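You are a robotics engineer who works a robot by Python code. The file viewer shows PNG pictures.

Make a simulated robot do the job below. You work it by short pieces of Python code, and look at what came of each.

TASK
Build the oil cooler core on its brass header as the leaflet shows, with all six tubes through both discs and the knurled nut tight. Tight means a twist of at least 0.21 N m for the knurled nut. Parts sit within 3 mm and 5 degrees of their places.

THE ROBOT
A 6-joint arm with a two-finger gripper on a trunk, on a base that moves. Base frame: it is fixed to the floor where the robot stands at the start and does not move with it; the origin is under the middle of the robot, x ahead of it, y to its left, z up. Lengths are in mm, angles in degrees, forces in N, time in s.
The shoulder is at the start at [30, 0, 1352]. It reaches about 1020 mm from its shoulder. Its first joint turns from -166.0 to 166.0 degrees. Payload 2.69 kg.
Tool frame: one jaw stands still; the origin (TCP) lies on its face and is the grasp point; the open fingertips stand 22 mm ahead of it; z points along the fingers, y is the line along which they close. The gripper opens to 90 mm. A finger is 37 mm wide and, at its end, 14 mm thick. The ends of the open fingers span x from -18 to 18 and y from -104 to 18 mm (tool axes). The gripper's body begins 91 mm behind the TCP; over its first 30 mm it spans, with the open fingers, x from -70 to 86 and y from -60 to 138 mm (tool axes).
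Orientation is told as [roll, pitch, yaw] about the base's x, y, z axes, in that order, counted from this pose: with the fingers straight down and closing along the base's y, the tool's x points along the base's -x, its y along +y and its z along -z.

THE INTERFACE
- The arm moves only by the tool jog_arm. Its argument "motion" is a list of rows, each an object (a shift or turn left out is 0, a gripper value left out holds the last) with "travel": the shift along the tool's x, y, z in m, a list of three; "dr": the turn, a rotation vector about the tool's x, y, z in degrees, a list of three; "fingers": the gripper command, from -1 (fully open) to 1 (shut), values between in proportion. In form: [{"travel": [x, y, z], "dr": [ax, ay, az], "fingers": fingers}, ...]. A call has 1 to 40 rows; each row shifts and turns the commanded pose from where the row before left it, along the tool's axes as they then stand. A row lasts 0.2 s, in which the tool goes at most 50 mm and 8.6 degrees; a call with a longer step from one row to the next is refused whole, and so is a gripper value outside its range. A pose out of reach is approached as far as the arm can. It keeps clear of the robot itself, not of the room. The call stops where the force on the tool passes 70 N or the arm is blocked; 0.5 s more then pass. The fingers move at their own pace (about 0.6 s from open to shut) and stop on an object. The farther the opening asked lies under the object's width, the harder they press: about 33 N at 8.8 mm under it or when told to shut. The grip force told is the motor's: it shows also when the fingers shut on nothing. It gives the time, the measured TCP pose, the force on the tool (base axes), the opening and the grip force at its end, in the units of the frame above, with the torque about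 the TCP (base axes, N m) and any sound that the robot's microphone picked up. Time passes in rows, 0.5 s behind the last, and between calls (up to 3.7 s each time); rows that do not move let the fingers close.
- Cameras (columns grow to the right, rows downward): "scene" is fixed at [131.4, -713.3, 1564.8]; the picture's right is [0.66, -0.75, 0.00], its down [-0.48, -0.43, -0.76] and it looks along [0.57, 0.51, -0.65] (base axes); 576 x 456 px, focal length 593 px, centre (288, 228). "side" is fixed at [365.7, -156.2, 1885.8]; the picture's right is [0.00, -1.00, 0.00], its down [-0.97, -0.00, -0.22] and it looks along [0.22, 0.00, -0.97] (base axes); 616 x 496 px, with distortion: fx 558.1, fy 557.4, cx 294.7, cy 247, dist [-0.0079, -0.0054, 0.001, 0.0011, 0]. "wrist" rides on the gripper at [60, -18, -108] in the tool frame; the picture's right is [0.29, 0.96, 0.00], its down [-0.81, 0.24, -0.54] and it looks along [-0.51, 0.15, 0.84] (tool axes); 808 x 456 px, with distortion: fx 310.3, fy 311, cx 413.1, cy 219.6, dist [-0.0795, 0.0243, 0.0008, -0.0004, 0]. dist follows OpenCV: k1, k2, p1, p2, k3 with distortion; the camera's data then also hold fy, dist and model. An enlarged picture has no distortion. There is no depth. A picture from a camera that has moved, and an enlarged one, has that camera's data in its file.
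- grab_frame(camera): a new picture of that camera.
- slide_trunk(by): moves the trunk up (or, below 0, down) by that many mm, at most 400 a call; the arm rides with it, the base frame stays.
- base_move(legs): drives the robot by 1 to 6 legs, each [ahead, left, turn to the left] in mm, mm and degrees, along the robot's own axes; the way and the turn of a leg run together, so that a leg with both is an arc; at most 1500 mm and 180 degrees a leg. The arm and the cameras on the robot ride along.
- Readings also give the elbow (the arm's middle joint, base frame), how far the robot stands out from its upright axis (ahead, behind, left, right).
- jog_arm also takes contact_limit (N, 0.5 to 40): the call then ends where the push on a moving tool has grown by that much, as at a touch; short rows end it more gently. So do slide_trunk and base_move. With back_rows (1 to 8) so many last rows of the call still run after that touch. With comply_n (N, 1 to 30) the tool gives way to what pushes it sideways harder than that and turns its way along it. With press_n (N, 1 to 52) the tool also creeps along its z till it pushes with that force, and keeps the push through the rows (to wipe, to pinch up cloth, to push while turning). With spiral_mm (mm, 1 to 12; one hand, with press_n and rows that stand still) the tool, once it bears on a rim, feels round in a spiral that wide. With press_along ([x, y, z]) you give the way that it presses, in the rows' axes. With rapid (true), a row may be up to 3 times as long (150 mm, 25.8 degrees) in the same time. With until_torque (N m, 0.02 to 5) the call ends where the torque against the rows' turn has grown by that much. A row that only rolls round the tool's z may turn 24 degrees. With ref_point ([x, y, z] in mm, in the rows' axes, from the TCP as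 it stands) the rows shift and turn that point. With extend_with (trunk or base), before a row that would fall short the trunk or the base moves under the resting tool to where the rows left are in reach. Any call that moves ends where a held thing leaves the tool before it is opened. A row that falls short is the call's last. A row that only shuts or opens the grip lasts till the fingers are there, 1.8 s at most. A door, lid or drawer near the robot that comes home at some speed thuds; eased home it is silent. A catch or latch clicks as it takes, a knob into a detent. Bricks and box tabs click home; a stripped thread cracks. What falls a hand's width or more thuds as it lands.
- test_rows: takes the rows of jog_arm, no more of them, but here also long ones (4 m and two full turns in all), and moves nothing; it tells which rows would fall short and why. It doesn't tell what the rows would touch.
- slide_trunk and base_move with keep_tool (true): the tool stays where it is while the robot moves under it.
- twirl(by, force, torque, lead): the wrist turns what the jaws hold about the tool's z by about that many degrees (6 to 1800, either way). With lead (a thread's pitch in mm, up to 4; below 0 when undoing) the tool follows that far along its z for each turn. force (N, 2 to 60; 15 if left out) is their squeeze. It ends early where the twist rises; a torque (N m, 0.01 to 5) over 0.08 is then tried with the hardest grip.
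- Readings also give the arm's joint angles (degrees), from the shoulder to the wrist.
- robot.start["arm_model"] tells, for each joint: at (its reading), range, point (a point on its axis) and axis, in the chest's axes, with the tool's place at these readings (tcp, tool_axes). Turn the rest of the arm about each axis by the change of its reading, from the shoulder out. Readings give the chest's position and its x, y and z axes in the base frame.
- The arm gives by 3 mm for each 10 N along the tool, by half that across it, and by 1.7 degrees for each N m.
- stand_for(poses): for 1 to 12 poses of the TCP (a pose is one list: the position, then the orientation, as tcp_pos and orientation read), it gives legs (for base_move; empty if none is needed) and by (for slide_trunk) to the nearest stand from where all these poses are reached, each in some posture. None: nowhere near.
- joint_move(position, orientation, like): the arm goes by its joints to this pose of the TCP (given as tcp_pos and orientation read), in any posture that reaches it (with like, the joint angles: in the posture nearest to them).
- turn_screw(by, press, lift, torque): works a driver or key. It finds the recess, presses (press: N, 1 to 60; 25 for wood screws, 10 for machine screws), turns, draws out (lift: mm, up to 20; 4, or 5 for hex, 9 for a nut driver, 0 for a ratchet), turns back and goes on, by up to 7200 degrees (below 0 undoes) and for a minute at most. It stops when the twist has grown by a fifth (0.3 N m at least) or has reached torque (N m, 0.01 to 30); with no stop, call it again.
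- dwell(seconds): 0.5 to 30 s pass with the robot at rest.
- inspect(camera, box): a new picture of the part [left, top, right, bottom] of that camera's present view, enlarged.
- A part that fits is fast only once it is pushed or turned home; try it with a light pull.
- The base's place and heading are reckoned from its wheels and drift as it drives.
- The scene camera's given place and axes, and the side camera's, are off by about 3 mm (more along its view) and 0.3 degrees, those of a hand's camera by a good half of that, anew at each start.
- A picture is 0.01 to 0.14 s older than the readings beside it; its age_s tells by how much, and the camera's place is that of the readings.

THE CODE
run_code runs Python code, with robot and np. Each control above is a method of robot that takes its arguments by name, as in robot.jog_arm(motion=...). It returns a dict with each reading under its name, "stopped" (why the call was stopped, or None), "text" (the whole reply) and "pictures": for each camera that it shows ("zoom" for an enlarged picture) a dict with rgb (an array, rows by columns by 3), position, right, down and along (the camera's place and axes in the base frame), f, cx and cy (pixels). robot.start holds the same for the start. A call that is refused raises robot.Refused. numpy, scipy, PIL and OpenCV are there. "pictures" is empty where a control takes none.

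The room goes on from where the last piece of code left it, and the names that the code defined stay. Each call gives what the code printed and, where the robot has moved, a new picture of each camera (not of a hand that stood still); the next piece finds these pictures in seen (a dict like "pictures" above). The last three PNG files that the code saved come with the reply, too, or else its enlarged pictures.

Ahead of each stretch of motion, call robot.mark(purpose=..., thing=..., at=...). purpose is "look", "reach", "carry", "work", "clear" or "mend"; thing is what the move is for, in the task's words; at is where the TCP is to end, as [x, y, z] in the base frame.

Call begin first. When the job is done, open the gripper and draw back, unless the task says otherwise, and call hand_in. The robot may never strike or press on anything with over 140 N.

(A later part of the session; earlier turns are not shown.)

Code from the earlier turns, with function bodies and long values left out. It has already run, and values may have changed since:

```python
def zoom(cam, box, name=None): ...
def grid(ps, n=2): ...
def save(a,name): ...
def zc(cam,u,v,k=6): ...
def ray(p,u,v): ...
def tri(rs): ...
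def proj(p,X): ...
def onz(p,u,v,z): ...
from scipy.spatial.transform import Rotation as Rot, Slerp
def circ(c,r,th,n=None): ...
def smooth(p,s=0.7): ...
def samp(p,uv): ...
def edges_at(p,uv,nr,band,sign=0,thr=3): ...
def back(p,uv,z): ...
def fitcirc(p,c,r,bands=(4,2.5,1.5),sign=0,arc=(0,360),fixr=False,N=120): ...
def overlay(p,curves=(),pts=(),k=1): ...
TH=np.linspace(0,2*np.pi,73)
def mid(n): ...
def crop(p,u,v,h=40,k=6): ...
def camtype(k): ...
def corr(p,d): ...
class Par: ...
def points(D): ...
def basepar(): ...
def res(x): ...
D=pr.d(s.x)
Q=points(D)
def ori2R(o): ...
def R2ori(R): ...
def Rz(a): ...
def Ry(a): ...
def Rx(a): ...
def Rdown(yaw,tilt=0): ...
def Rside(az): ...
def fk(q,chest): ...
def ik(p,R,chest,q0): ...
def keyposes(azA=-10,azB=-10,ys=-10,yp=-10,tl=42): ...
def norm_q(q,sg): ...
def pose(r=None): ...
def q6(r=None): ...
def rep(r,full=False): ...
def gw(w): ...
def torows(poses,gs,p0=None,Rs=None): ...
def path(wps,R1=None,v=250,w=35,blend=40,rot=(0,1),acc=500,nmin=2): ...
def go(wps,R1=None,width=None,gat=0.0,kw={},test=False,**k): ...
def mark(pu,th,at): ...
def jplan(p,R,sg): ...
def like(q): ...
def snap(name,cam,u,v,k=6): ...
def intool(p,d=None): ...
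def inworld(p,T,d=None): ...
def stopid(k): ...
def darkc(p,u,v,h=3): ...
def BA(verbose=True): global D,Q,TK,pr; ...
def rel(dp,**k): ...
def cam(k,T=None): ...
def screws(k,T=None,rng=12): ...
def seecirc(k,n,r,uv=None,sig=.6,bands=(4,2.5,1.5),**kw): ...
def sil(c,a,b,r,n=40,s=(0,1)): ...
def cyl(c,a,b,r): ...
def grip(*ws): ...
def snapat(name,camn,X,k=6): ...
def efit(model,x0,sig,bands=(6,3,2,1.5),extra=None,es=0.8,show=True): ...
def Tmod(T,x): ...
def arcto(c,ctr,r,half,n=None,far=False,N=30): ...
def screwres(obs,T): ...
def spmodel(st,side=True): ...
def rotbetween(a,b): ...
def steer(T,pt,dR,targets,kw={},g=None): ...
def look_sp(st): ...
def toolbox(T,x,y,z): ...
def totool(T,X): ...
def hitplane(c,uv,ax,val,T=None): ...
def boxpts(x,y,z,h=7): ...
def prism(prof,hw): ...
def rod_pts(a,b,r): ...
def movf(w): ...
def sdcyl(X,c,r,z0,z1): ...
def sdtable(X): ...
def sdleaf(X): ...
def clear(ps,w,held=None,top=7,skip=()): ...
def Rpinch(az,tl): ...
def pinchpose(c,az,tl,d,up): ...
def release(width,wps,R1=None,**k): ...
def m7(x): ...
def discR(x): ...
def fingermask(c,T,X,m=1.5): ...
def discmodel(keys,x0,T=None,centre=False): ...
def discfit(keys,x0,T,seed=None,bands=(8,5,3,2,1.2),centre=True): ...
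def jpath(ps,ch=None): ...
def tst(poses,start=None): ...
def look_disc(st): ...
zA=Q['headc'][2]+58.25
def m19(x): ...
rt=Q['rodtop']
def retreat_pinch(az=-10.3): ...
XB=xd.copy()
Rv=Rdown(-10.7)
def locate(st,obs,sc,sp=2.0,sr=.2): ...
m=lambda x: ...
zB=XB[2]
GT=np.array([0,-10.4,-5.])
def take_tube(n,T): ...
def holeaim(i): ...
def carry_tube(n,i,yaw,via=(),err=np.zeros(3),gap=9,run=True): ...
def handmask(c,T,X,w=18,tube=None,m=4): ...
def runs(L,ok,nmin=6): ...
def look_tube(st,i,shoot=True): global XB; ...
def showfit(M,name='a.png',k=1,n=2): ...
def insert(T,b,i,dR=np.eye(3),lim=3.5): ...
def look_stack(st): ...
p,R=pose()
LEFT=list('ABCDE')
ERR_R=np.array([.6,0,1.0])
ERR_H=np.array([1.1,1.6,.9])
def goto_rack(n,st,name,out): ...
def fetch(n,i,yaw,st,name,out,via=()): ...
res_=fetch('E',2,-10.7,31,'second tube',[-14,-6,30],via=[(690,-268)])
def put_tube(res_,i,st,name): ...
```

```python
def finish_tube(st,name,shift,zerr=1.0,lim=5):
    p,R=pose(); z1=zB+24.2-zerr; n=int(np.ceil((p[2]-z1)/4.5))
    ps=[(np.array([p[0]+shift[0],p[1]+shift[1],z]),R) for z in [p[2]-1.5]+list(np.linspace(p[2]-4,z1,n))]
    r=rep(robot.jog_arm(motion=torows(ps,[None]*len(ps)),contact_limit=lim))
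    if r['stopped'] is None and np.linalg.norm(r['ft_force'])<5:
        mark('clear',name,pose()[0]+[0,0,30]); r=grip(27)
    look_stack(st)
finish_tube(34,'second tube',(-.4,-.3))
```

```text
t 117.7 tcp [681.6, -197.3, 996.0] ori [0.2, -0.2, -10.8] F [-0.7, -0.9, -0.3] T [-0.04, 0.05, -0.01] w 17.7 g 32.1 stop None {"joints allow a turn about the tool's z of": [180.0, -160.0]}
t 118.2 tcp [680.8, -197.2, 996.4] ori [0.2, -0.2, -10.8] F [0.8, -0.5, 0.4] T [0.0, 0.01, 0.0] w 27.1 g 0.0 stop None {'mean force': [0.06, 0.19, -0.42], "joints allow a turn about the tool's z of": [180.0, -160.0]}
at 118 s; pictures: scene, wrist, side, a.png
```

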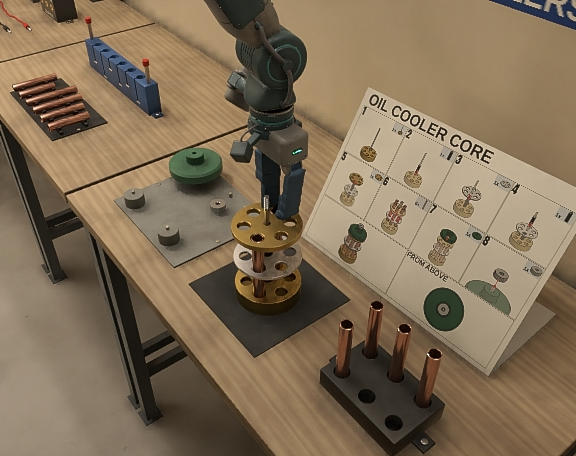

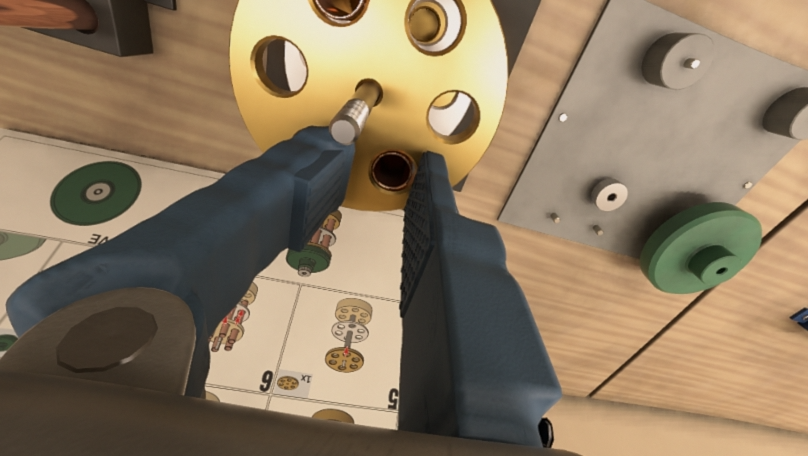

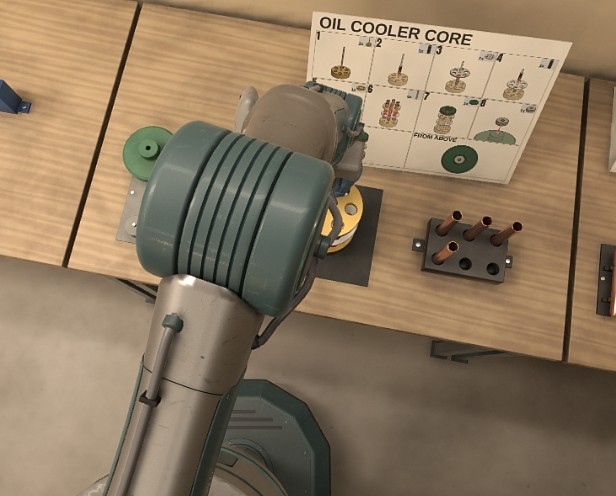

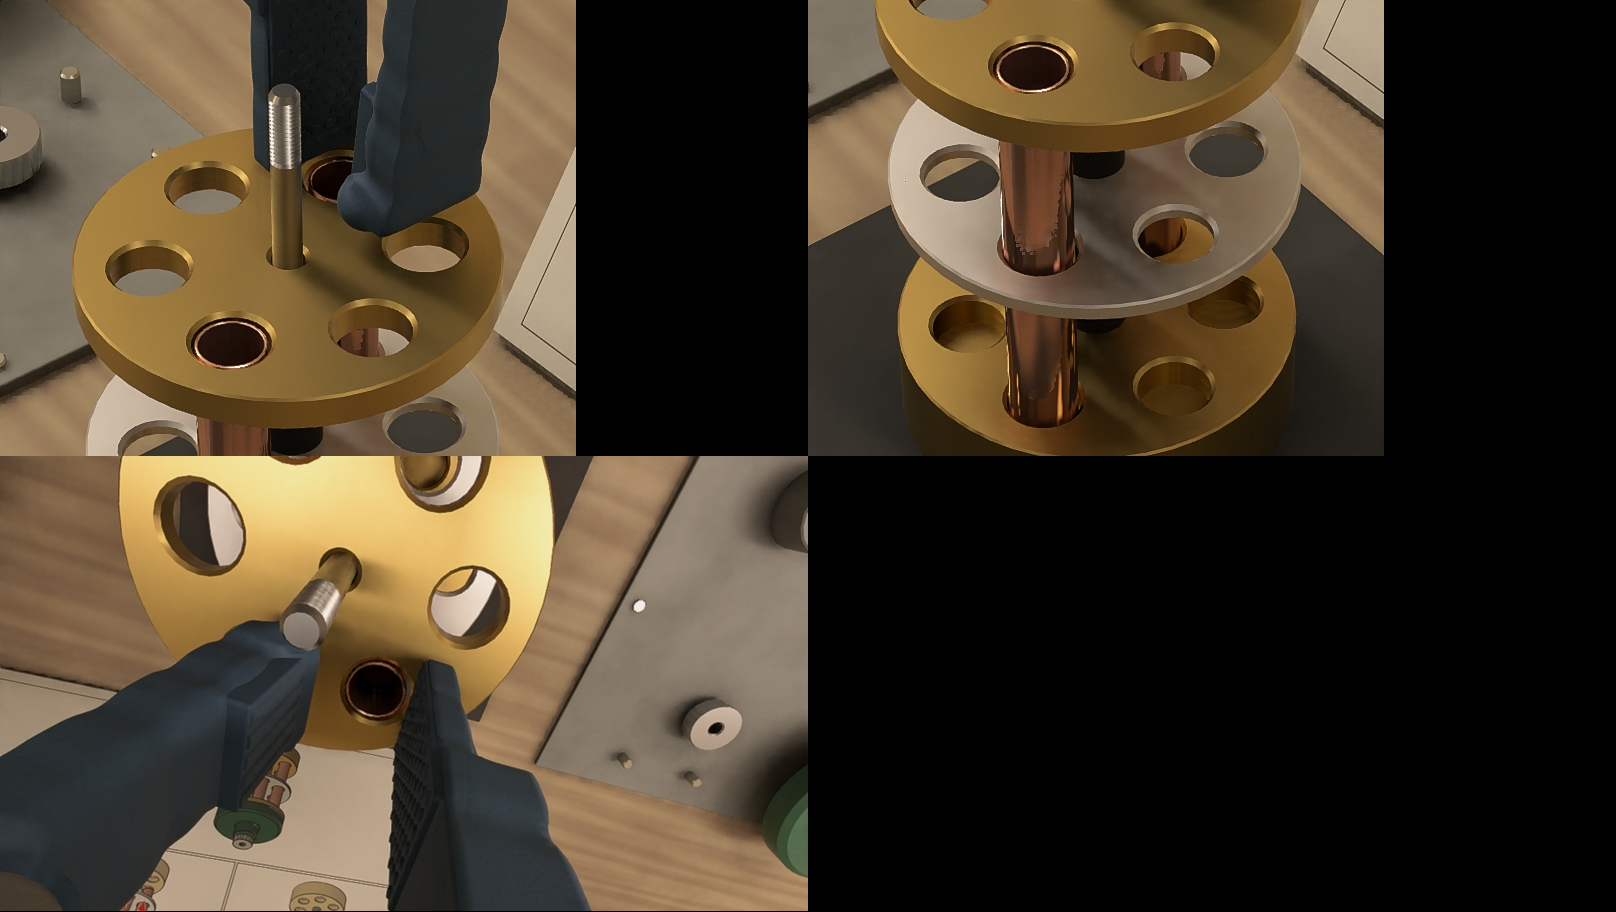

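```python
XA=np.array([*(rt[:2]+[-.1,-.5]),zA-.1,0,0,D['head'][3]+.15])
def alufit(k,holes):
    global XA
    c=cam(k); smooth(c); mk=lambda y:XA+[y[0],y[1],0,0,0,y[2]]
    def m(y):
        xa=mk(y); M=[(c,arcto(c,xa[:3],55.55,100,N=80))]
        for i in holes:
            a=np.radians(xa[5]-60*(i-1)); M.append((c,arcto(c,xa[:3]+D['Rp'][0]*np.array([np.cos(a),np.sin(a),0]),11.42,(-95,30) if i==6 else 95)))
        return M
    y=efit(m,[0,0,0],[1,1,1],bands=(2.5,1.5,1.2),show=False); XA=mk(y); print('alu',XA[:2]-rt[:2],round(XA[5]-D['head'][3],2))
def holeat(X,i): a=np.radians(X[5]-60*(i-1)); return X[:2]+D['Rp'][0]*np.array([np.cos(a),np.sin(a)])
def holeaim(i): return np.array([*(holeat(XA,i)*.55+holeat(XB,i)*.45),zB])
def insert(T,b,i,dR=np.eye(3),lim=5):
    h_=holeaim(i); e=np.r_[(holeat(XB,i)-h_[:2])*.7,0]; zend=24.0-totool(T,b)[2]; g=b[2]-zB
    tg=([h_+e+[0,0,g*.6]] if g>5 else [])+[h_+e+[0,0,z] for z in (1.5,-.5,-3,-6)]+[h_+e*max(0,1+z/50)+[0,0,z] for z in np.linspace(-10,zend,20)]
    return steer(T,b,dR,tg,kw=dict(contact_limit=lim))
alufit('s25_a',[3,4,5,6]); alufit('s34_l',[3,4,5,6])
ERR_H=np.array([.9,1.0,1.0]); ERR_R=np.array([.7,-.2,.5]); GT=np.array([0,-10.5,-4.5])
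res_=fetch('D',6,-10.7,35,'third tube',[6,-6,72])
```

```text
alu [-0.07 -0.51] 0.1
alu [ 0.03 -0.43] 0.39
10 rows; [(8.6, ('mov', 'rod'), 0), (10.4, ('fix', 'brass'), 0), (11.3, ('fix', 'rod'), 3), (12.8, ('mov', 'brass'), 0)]
t 120.6 tcp [579.1, -415.8, 991.7] ori [0.0, -0.2, -10.7] F [0.0, 0.2, -0.6] T [-0.02, -0.02, -0.01] w 27.1 g 0.1 stop None {"joints allow a turn about the tool's z of": [200.0, -140.0]}
w35_a tA [-1.58  0.42  0.  ] 8.21 [288.46 350.14] 0.21 120
w35_a tD [-1.45  0.41  0.  ] 8.29 [324.6  219.58] 0.17 120
screws s35_g shift [ 7.5 -2.5] local [[0.1, 0.1], [-0.1, 0.5], [0.5, 0.1], [0.3, -0.2]] score [0.23 0.29 0.29 0.27]
hand err [ 2.07 -0.75  0.9   0.19  0.08  0.05] res 0.6
tube in tool [  1.51 -12.    36.18]
t 121.6 tcp [579.4, -418.0, 951.3] ori [0.0, -0.2, -10.7] F [0.1, 0.2, 0.4] T [0.0, 0.01, 0.01] w 27.1 g 0.1 stop None {"joints allow a turn about the tool's z of": [200.0, -140.0]}
t 122.8 tcp [578.4, -416.5, 951.5] ori [-0.2, 0.1, -10.8] F [-0.6, 0.5, 0.2] T [-0.01, -0.01, 0.01] w 17.7 g 32.4 stop None {'mean force': [0.09, -0.18, -0.04], "joints allow a turn about the tool's z of": [200.0, -140.0]}
12 rows; [(7.0, ('held', 'brass'), 11), (13.8, ('held', 'table'), 0), (18.3, ('held', 'rod'), 10)]
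every row is in reach
t 125.6 tcp [620.0, -185.6, 1105.9] ori [-0.5, 0.2, -10.8] F [-0.1, -0.2, -0.3] T [0.04, -0.02, 0.01] w 17.7 g 33.0 stop None {"joints allow a turn about the tool's z of": [180.0, -160.0]}
screws s36_g shift [ 3.  -1.5] local [[0.0, 0.3], [-0.6, 0.2], [0.3, 0.1], [0.1, -0.3]] score [0.31 0.31 0.31 0.32]
brass [0.29 0.13] 0.4
hand err [0.45 0.18 0.19 0.14 0.13 0.05]
curves [(70, 0.0), (37, -0.02), (38, 0.22), (60, 0.07), (46, 0.09), (25, -0.17), (29, 0.14)]
x [ 618.92 -195.26 1110.74  618.59 -196.72  130.68] sd [0.07 0.02 0.12 0.05 0.03 0.14]
top [  0.46  -0.14 138.38] bottom [ 0.13 -1.6   7.7 ] in tool [-0.3  -9.99 -4.58] [ -1.06 -10.61 126.11]
at 126 s; pictures: scene, wrist, side, b.png, a.png
```

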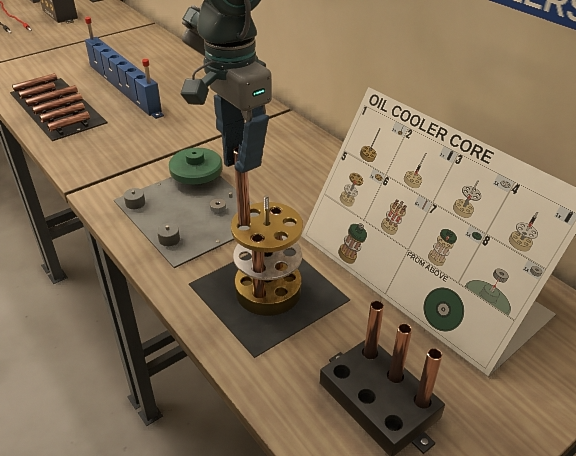

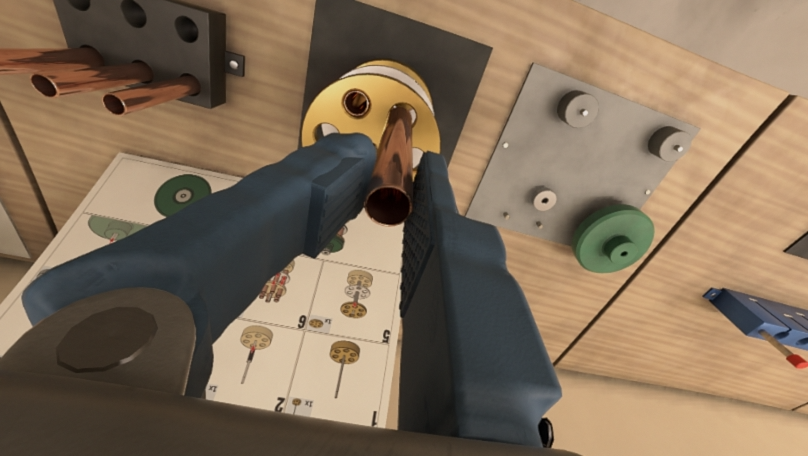

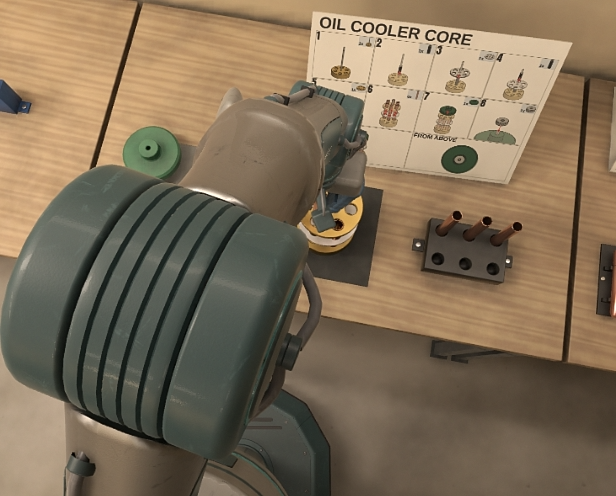

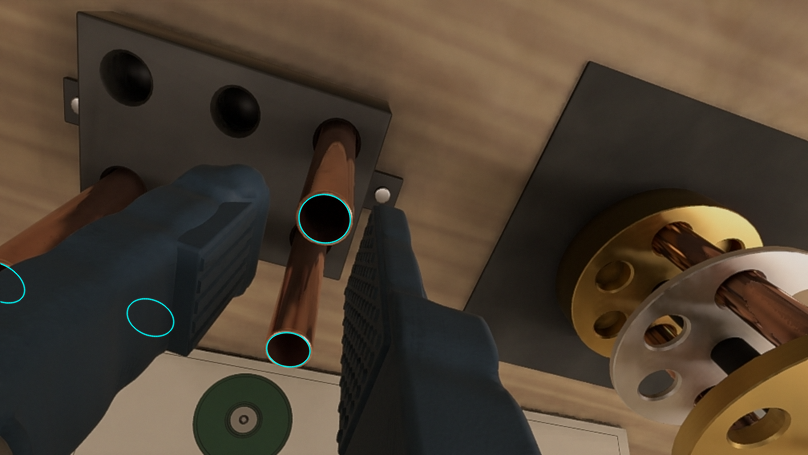

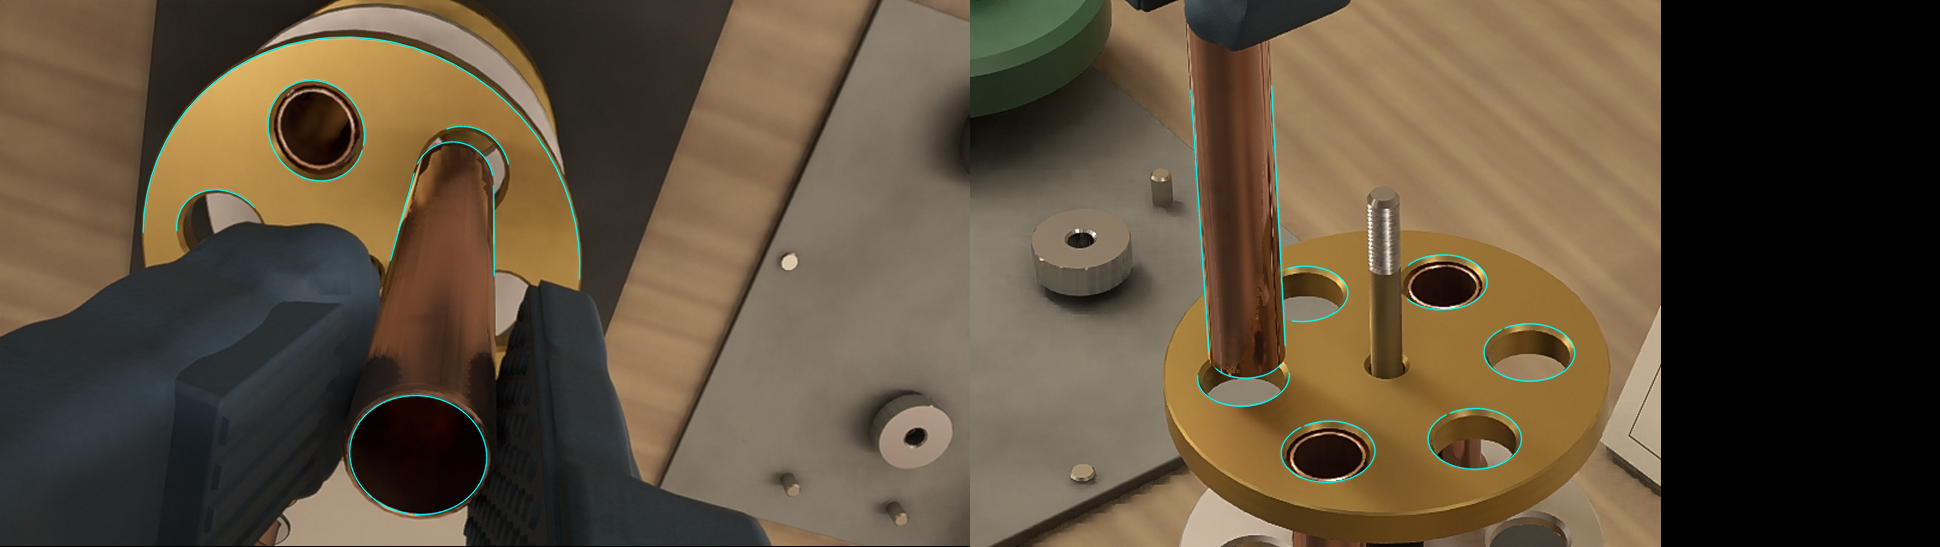

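```python
def put_tube(res_,i,st,name,k=.75):
    T,a,b=res_; dR=Rot.from_rotvec(Rot.from_matrix(rotbetween(a-b,[0,0,1])).as_rotvec()*k).as_matrix()
    o=b-holeaim(i); o[2]=0; o*=(1-k); o*=min(1,.45/(np.linalg.norm(o)+1e-9))
    r=insert((T[0]-o,T[1]),b-o,i,dR)
    if r['stopped'] is None and np.linalg.norm(r['ft_force'])<5:
        mark('clear',name,pose()[0]+[0,0,30]); r=grip(27)
    look_stack(st)
put_tube(res_,6,37,'third tube')
```

```text
t 131.0 tcp [619.2, -185.6, 996.0] ori [0.1, -0.1, -10.8] F [0.7, 0.8, -1.2] T [-0.03, 0.06, 0.02] w 17.7 g 32.2 stop None {"joints allow a turn about the tool's z of": [180.0, -160.0]}
t 131.9 tcp [619.6, -185.2, 996.4] ori [0.1, 0.0, -10.8] F [0.3, -0.7, 0.5] T [-0.01, -0.05, 0.02] w 27.5 g 0.0 stop None {'mean force': [-0.44, -0.01, -0.48], "joints allow a turn about the tool's z of": [180.0, -160.0]}
at 132 s; pictures: scene, wrist, side, a.png
```

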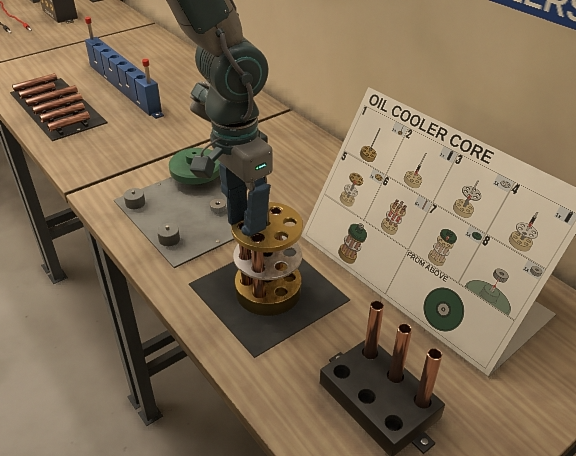

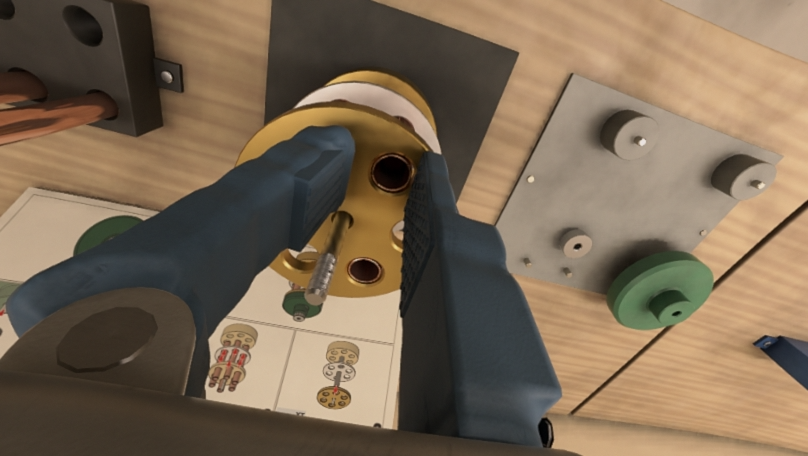

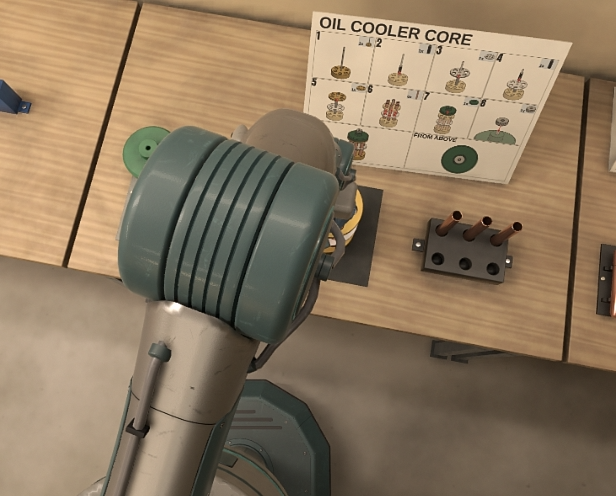

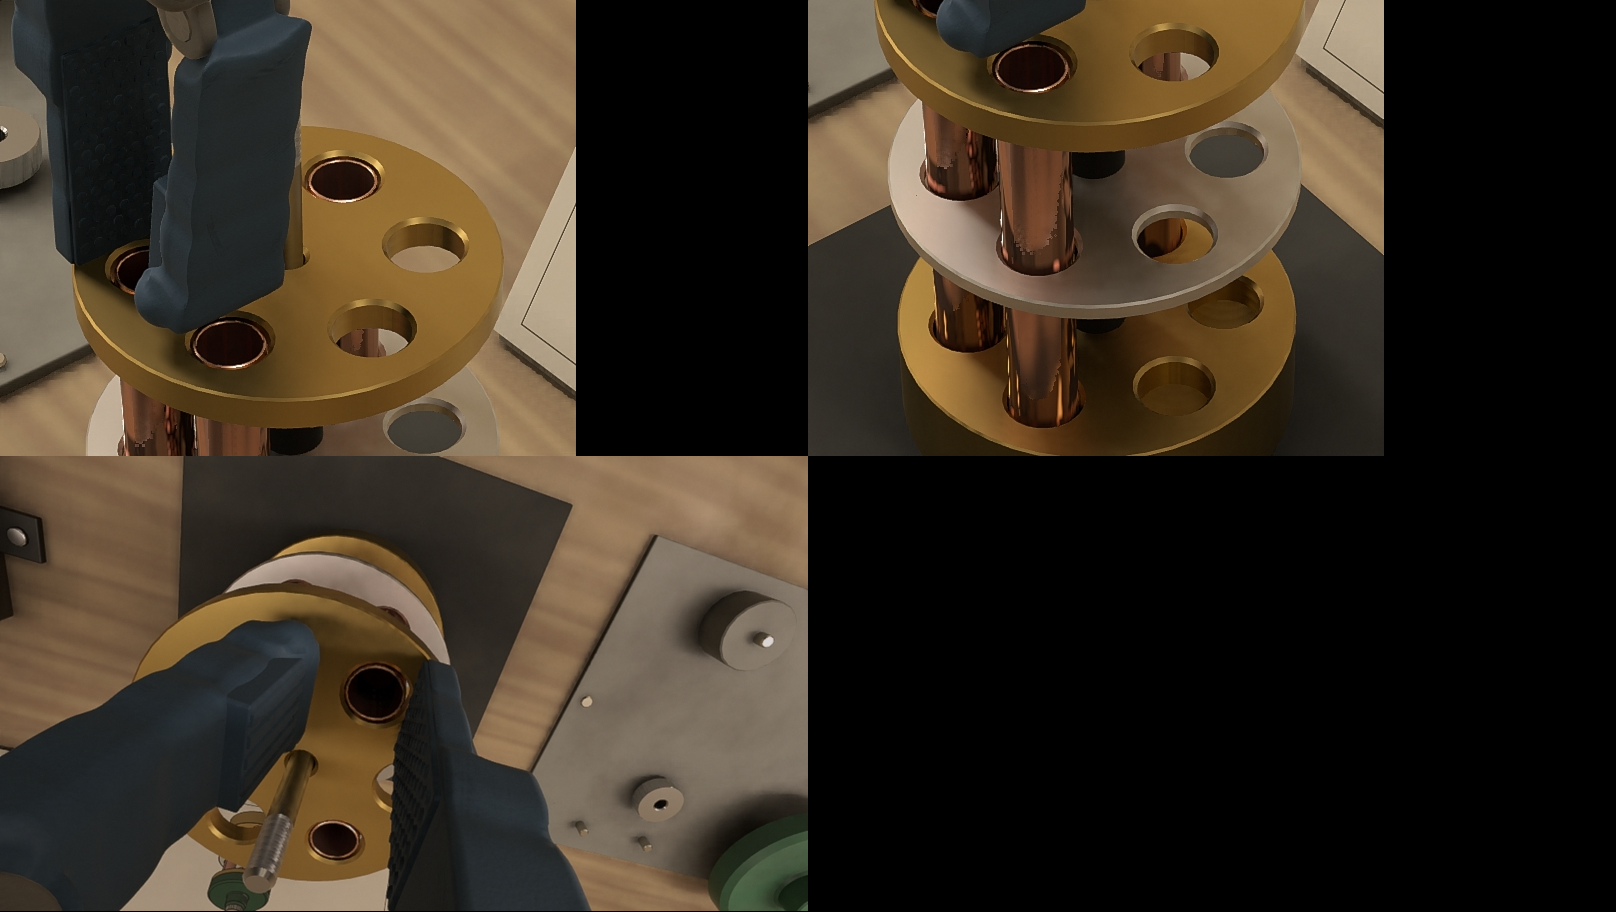

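```python
alufit('s37_l',[3,4,5,6])
p,R=pose(); pre=Q['tC']-Rv@[0,-12.5,37]; clear(path([p+[-8,-4,68],pre+[4,30,22],pre],Rv,blend=[25,25],v=280),27,top=4)
ERR_H=np.array([.7,.1,.8]); ERR_R=np.array([1.0,-.4,.6])
res_=fetch('C',3,-10.7,38,'fourth tube',[-8,-4,68])
```

```text
alu [ 0.05 -0.41] -0.07
12 rows; [(9.7, ('fix', 'brass'), 0), (10.3, ('mov', 'rod'), 0), (12.2, ('mov', 'brass'), 0), (14.4, ('fix', 'rod'), 3)]
12 rows; [(9.7, ('fix', 'brass'), 0), (10.3, ('mov', 'rod'), 0), (12.2, ('mov', 'brass'), 0), (14.5, ('fix', 'rod'), 3)]
t 134.8 tcp [615.4, -528.8, 992.9] ori [0.2, 0.0, -10.8] F [0.7, -0.9, 0.5] T [-0.02, -0.03, -0.01] w 27.5 g 0.0 stop None {"joints allow a turn about the tool's z of": [200.0, -130.0]}
w38_a tA [1.29 0.56 0.  ] 8.23 [602.39 300.61] 0.18 120
w38_a tC [1.23 0.13 0.  ] 8.33 [324.04 223.76] 0.16 120
screws s38_g shift [2.  4.5] local [[0.2, 0.6], [-1.3, 0.5], [0.6, 0.3], [0.1, 0.0]] score [0.2  0.23 0.22 0.16]
hand err [ 0.32 -0.7  -0.21  0.19  0.28  0.07] res 1.0
tube in tool [  0.03 -11.83  36.24]
t 135.9 tcp [616.2, -531.2, 951.5] ori [-0.1, -0.2, -10.3] F [-0.3, 0.5, 0.7] T [-0.03, -0.01, 0.0] w 27.5 g 0.0 stop None {"joints allow a turn about the tool's z of": [200.0, -130.0]}
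t 136.8 tcp [614.0, -531.0, 952.3] ori [-0.3, -0.4, -10.3] F [-0.2, 0.3, 1.8] T [0.06, 0.07, -0.02] w 17.9 g 32.9 stop None {'mean force': [-0.09, 0.05, 0.36], "joints allow a turn about the tool's z of": [200.0, -130.0]}
14 rows; [(7.1, ('held', 'brass'), 13), (13.8, ('held', 'table'), 0), (19.6, ('fix', 'tB'), 0)]
every row is in reach
t 139.9 tcp [675.3, -230.4, 1104.9] ori [-0.2, -0.3, -10.3] F [0.4, 0.1, -1.4] T [0.01, -0.02, -0.04] w 17.9 g 32.9 stop None {"joints allow a turn about the tool's z of": [180.0, -160.0]}
screws s39_g shift [ 2.5 -6.5] local [[-0.1, 0.4], [-0.3, 0.4], [0.5, -0.1], [0.4, -0.4]] score [0.29 0.29 0.32 0.36]
brass [0.32 0.12] 0.0
hand err [1.38 0.74 0.54 0.   0.16 0.01]
curves [(70, -0.07), (33, -0.28), (21, 0.69), (39, -0.49), (54, 0.24), (27, -0.05), (26, 0.14)]
x [ 674.4  -239.4  1110.3   674.24 -240.35  130.98] sd [0.07 0.02 0.13 0.05 0.04 0.14]
top [  1.03   2.63 137.94] bottom [0.87 1.68 6.96] in tool [  0.49 -10.01  -4.82] [  0.8  -10.46 126.16]
at 140 s; pictures: scene, wrist, side, b.png, a.png
```

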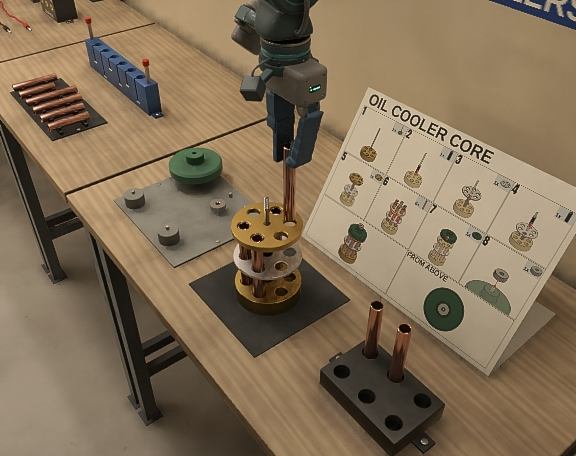

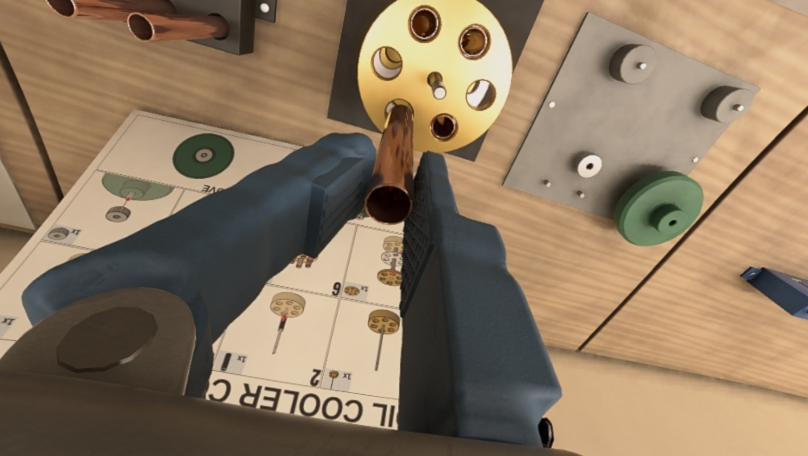

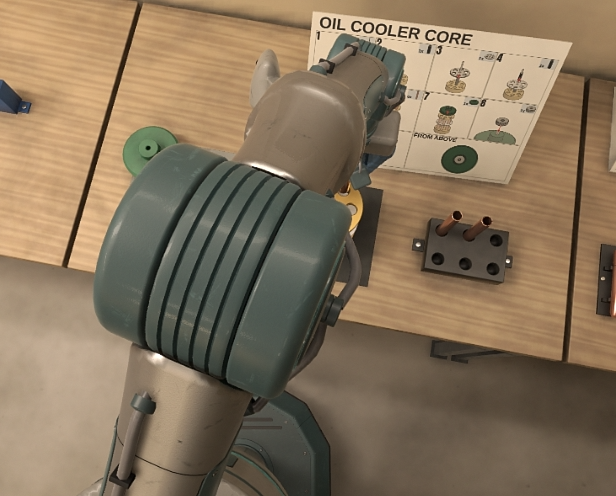

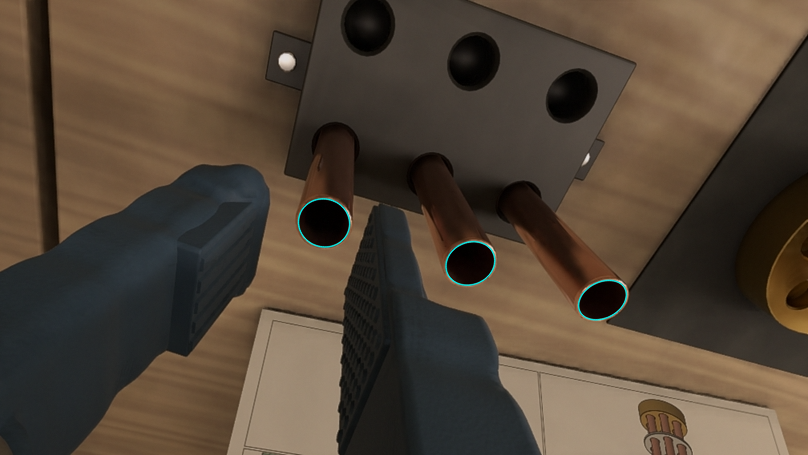

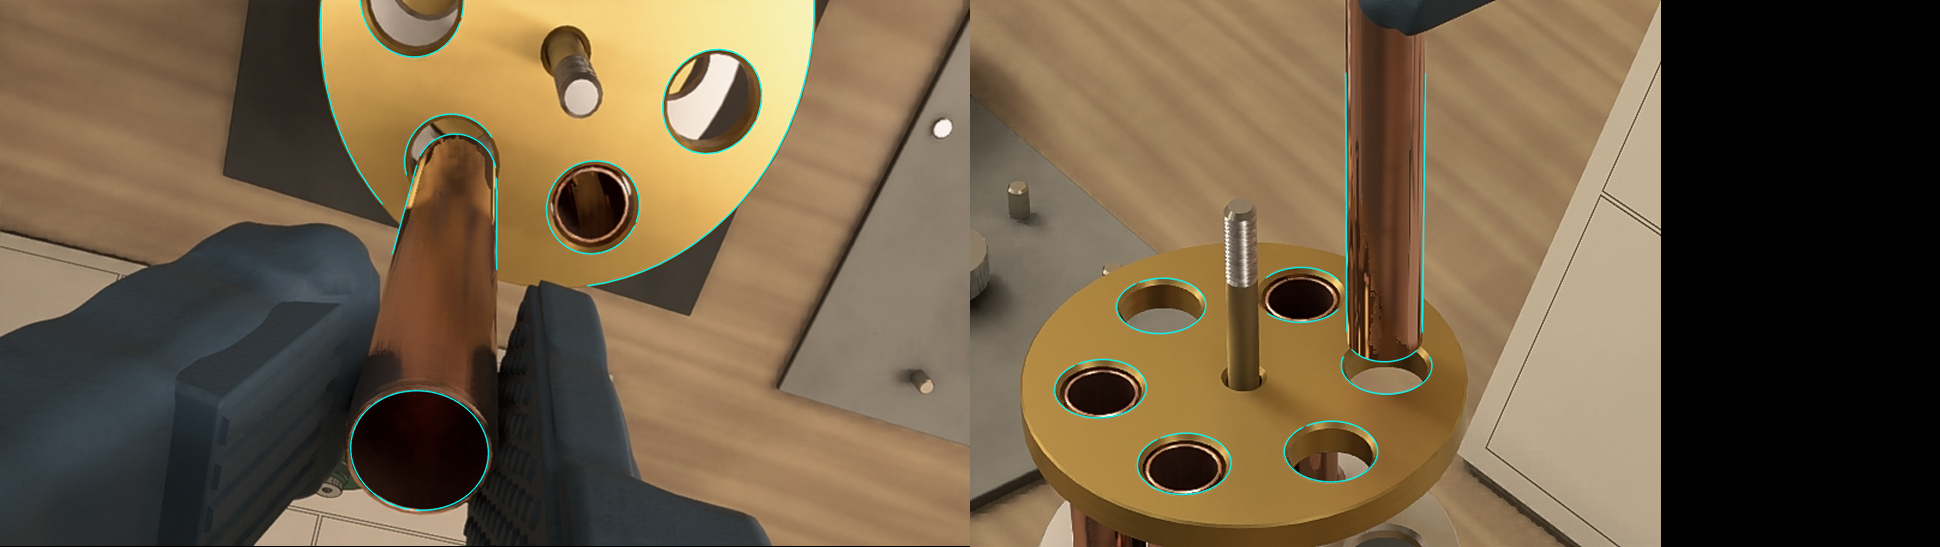

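```python
put_tube(res_,3,40,'fourth tube')
```

```text
t 145.2 tcp [675.2, -232.7, 995.3] ori [0.3, -0.4, -10.4] F [-2.6, 1.3, 0.7] T [0.03, 0.14, -0.01] w 17.9 g 32.3 stop None {"joints allow a turn about the tool's z of": [180.0, -160.0]}
t 146.2 tcp [676.6, -232.1, 996.1] ori [0.3, -0.3, -10.4] F [0.9, 0.8, 2.1] T [0.03, 0.0, 0.01] w 27.1 g 0.0 stop None {'mean force': [-0.67, 0.56, 1.36], "joints allow a turn about the tool's z of": [180.0, -160.0]}
at 146 s; pictures: scene, wrist, side, a.png
```

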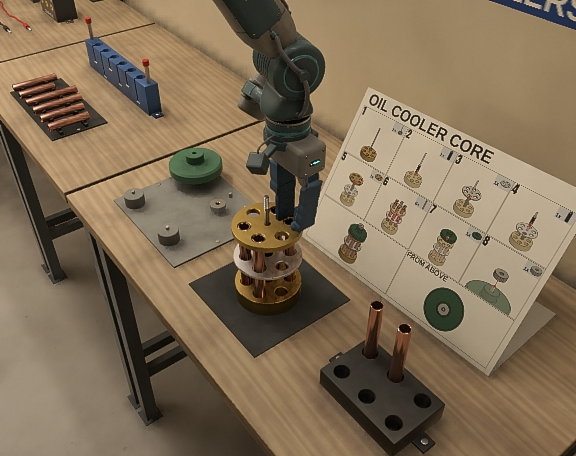

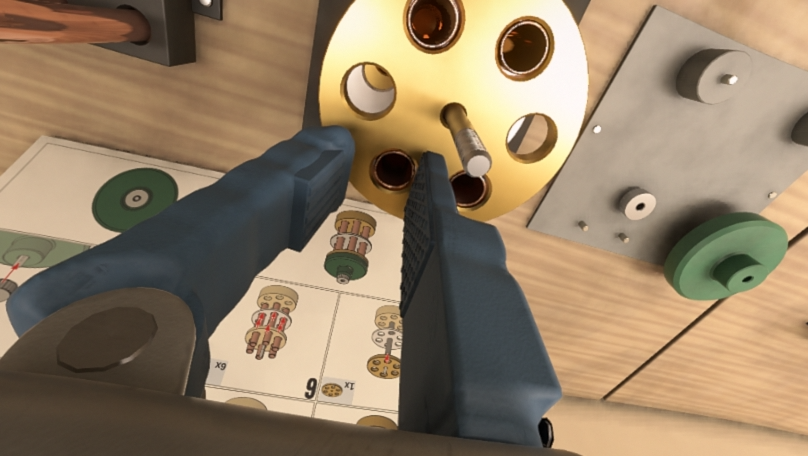

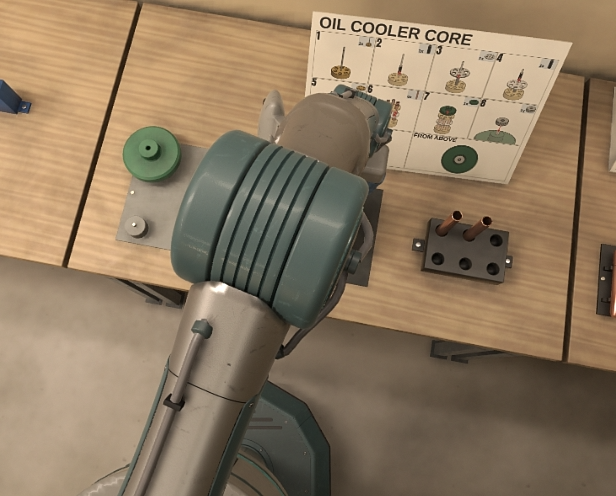

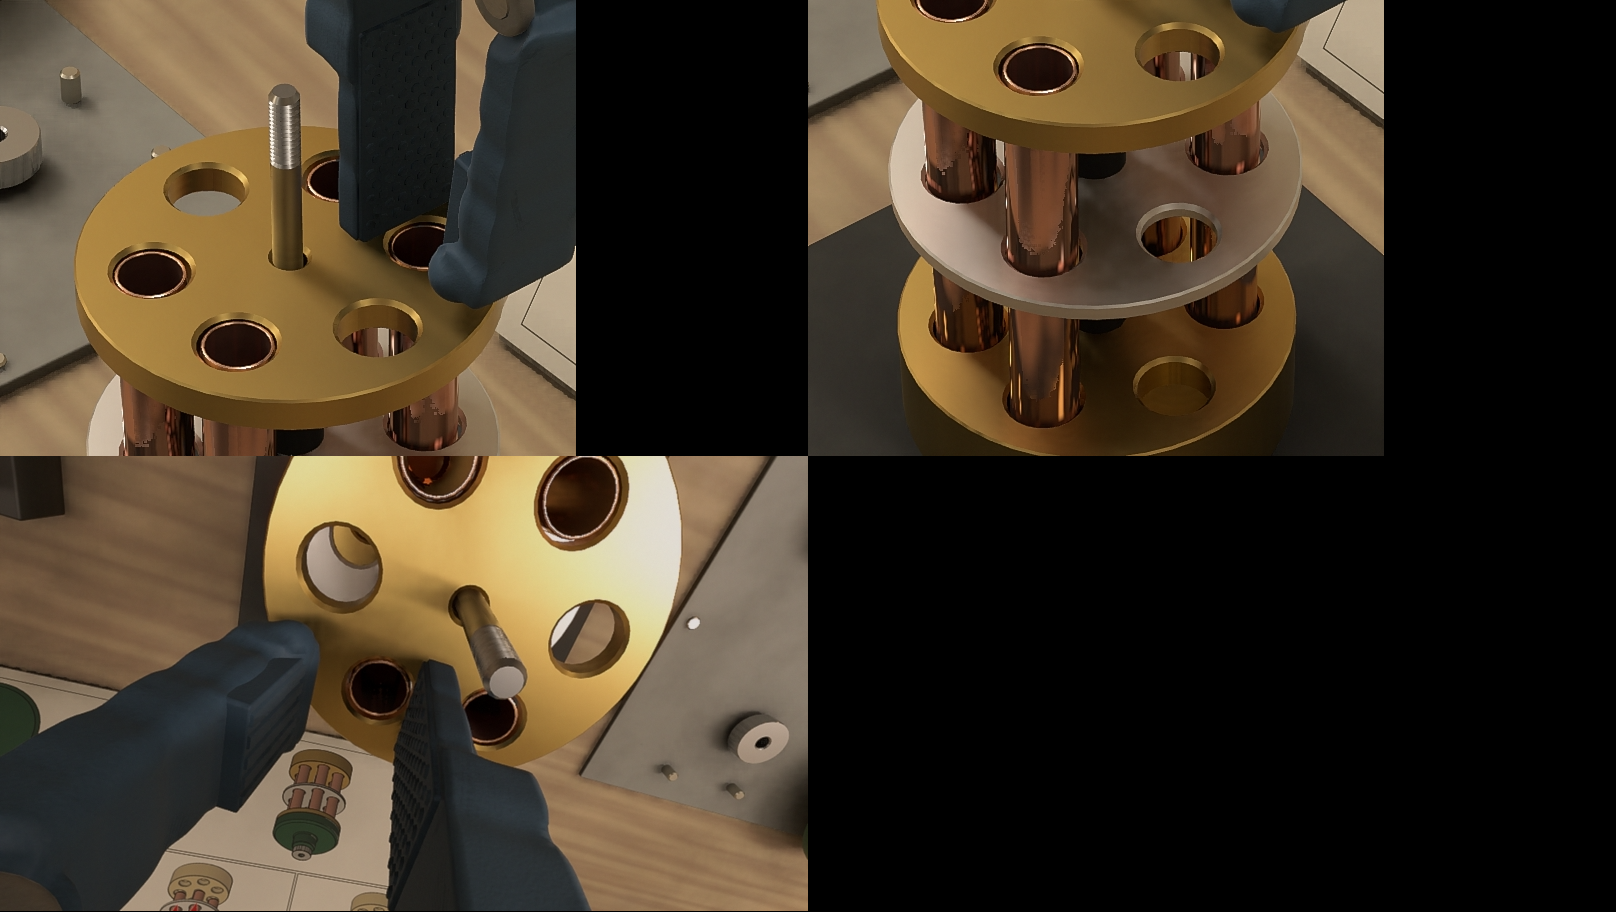

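```python
T=goto_rack('B',41,'fifth tube',[5,-6,36])
c0=np.array([*rt[:2],zB]); snapat('s41_u','scene',c0-[0,0,5]); snapat('d41_u','side',c0); snapat('s41_l','scene',np.array([*rt[:2],zA-25]))
xd=discfit(['s41_u','d41_u'],[*XB[:3],0,0,XB[5]+1.8],None,bands=(3,2,1.2),centre=False); XB=xd.copy()
print('brass',xd[:3]-c0,xd[3:5],xd[5]-D['head'][3])
XA[5]+=1; alufit('s41_l',[3,4,5,6])
c=cam('s41_l'); print(efit(lambda y:[(c,arcto(c,Q['headc']+[y[0],y[1],0],55.55,80,N=60))]+[(c,arcto(c,np.r_[holeat(np.r_[Q['headc']+[y[0],y[1],0],0,0,D['head'][3]+y[2]],i),Q['headc'][2]],11.42,a_)) for i,a_ in((4,180),(5,90))],[0,0,0],[1,1,1],bands=(3,2,1.2)))
```

```text
9 rows; [(10.7, ('fix', 'brass'), 0), (13.0, ('mov', 'brass'), 0), (13.1, ('fix', 'rod'), 0), (16.2, ('fix', 'tB'), 8)]
t 148.3 tcp [622.7, -477.2, 992.4] ori [0.0, -0.1, -10.8] F [0.3, 1.1, -0.3] T [0.0, 0.02, -0.02] w 27.1 g 0.0 stop None {"joints allow a turn about the tool's z of": [200.0, -140.0]}
w41_a tB [-0.76 -0.47  0.  ] 8.31 [321.45 225.01] 0.15 120
screws s41_g shift [ 2.5 -2.5] local [[0.0, 0.0], [-1.1, 0.1], [-0.1, 0.2], [0.0, -0.4]] score [0.26 0.32 0.25 0.23]
hand err [ 1.75 -0.04  0.76  0.16  0.09  0.09] res 0.7
tube in tool [ -0.88 -12.52  36.75]
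curves [(33, 0.14), (28, 0.04), (31, -0.07), (35, 0.01), (26, 0.08), (28, 0.07), (63, -0.15), (36, -0.05), (36, -0.01), (36, 0.03), (36, -0.0), (36, 0.04), (36, -0.03), (64, -0.15)]
x [ 646.28 -218.38  972.37   -0.07    0.06   81.04] sd [0.02 0.02 0.03 0.05 0.04 0.03]
brass [ 0.44 -0.08  0.01] [-0.07  0.06] 1.7391724018644936
alu [ 0.23 -0.5 ] 1.59
curves [(40, -0.01), (29, 0.02), (30, 0.03)]
x [0.07 0.   0.03] sd [0.05 0.05 0.11]
[0.07 0.   0.03]
at 148 s; pictures: scene, wrist, side, b.png
```

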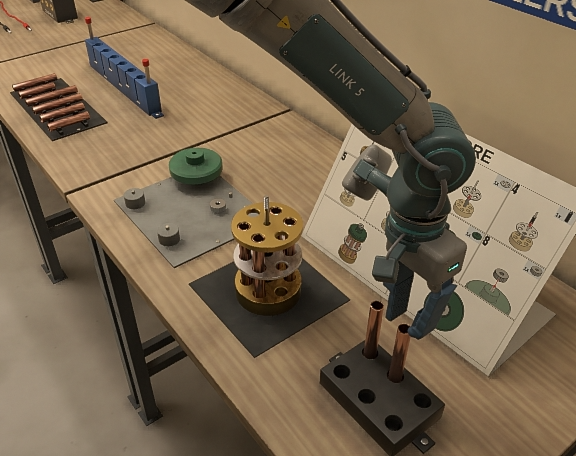

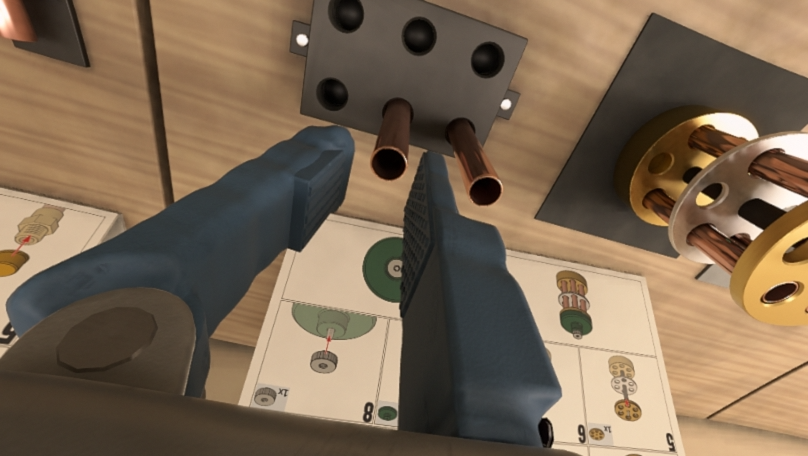

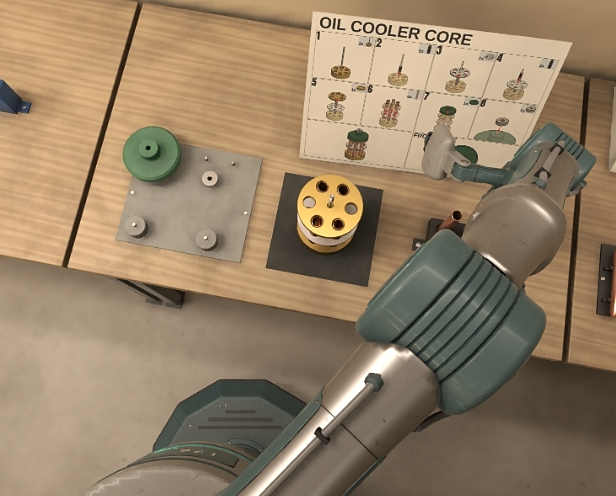

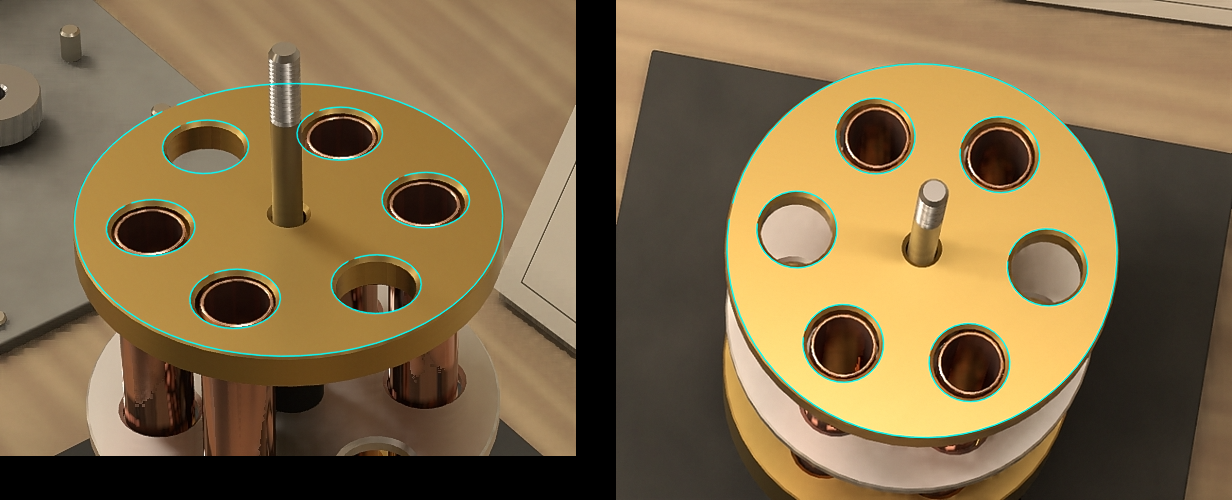

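```python
def rest(n,i,yaw,st,T,via=()):
    r=take_tube(n,T)
    if not 16.5<r['gripper_width']<19.5: return
    LEFT.remove(n)
    r=carry_tube(n,i,yaw,via=via,err=ERR_H,gap=8.5)
    if r and r['stopped'] is None: return look_tube(st,i)
XH=np.r_[Q['headc'],0,0,D['head'][3]]
def insert(T,b,i,dR=np.eye(3),lim=5):
    h_=holeaim(i); e=np.r_[(holeat(XB,i)-h_[:2])*.7,0]; zend=25.5-totool(T,b)[2]; g=b[2]-zB
    e2=np.r_[holeat(XH,i)-h_[:2],0]
    tg=([h_+e+[0,0,g*.6]] if g>5 else [])+[h_+e+[0,0,z] for z in (1.5,-.5,-3,-6)]+[h_+e*max(0,1+z/50)+e2*np.clip((-z-70)/20,0,1)+[0,0,z] for z in np.linspace(-10,zend,20)]
    return steer(T,b,dR,tg,kw=dict(contact_limit=lim))
ERR_H=np.array([.9,.4,.8])
res_=rest('B',4,-76,42,T)
```

```text
t 149.3 tcp [623.3, -480.4, 950.8] ori [0.0, -0.1, -10.8] F [0.7, 0.5, 0.3] T [0.04, 0.01, -0.02] w 27.1 g 0.1 stop None {"joints allow a turn about the tool's z of": [200.0, -140.0]}
t 150.2 tcp [622.8, -480.0, 951.1] ori [-0.3, 0.2, -10.9] F [0.8, -0.3, 0.2] T [0.05, -0.03, -0.02] w 18.1 g 32.8 stop None {'mean force': [-0.18, 0.13, -0.04], "joints allow a turn about the tool's z of": [200.0, -140.0]}
18 rows; [(7.6, ('held', 'brass'), 17), (9.9, ('held', 'table'), 0), (19.1, ('fix', 'tA'), 0)]
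every row is in reach
t 154.1 tcp [649.9, -251.6, 1105.9] ori [-0.1, 0.2, -76.0] F [1.0, -0.5, -0.8] T [0.01, -0.01, 0.02] w 18.1 g 32.6 stop None {"joints allow a turn about the tool's z of": [120.0, -220.0]}
screws s42_g shift [ 2.5 -7. ] local [[0.0, -0.1], [0.0, 0.6], [0.0, -0.2], [-0.1, -0.1]] score [0.33 0.33 0.3  0.3 ]
brass [ 0.45 -0.07] 1.75
hand err [ 1.13  0.29  0.92  0.    0.03 -0.09]
curves [(72, -0.01), (33, 0.24), (36, -0.41), (38, -0.44), (49, 0.22), (29, -0.03), (28, -0.12)]
x [ 641.43 -254.04 1112.3   641.08 -254.73  130.92] sd [0.03 0.06 0.12 0.03 0.04 0.13]
top [  0.93   0.21 139.94] bottom [ 0.58 -0.47  9.02] in tool [-0.33 -9.98 -5.46] [ -1.38 -10.2  125.46]
at 154 s; pictures: scene, wrist, side, a.png
```

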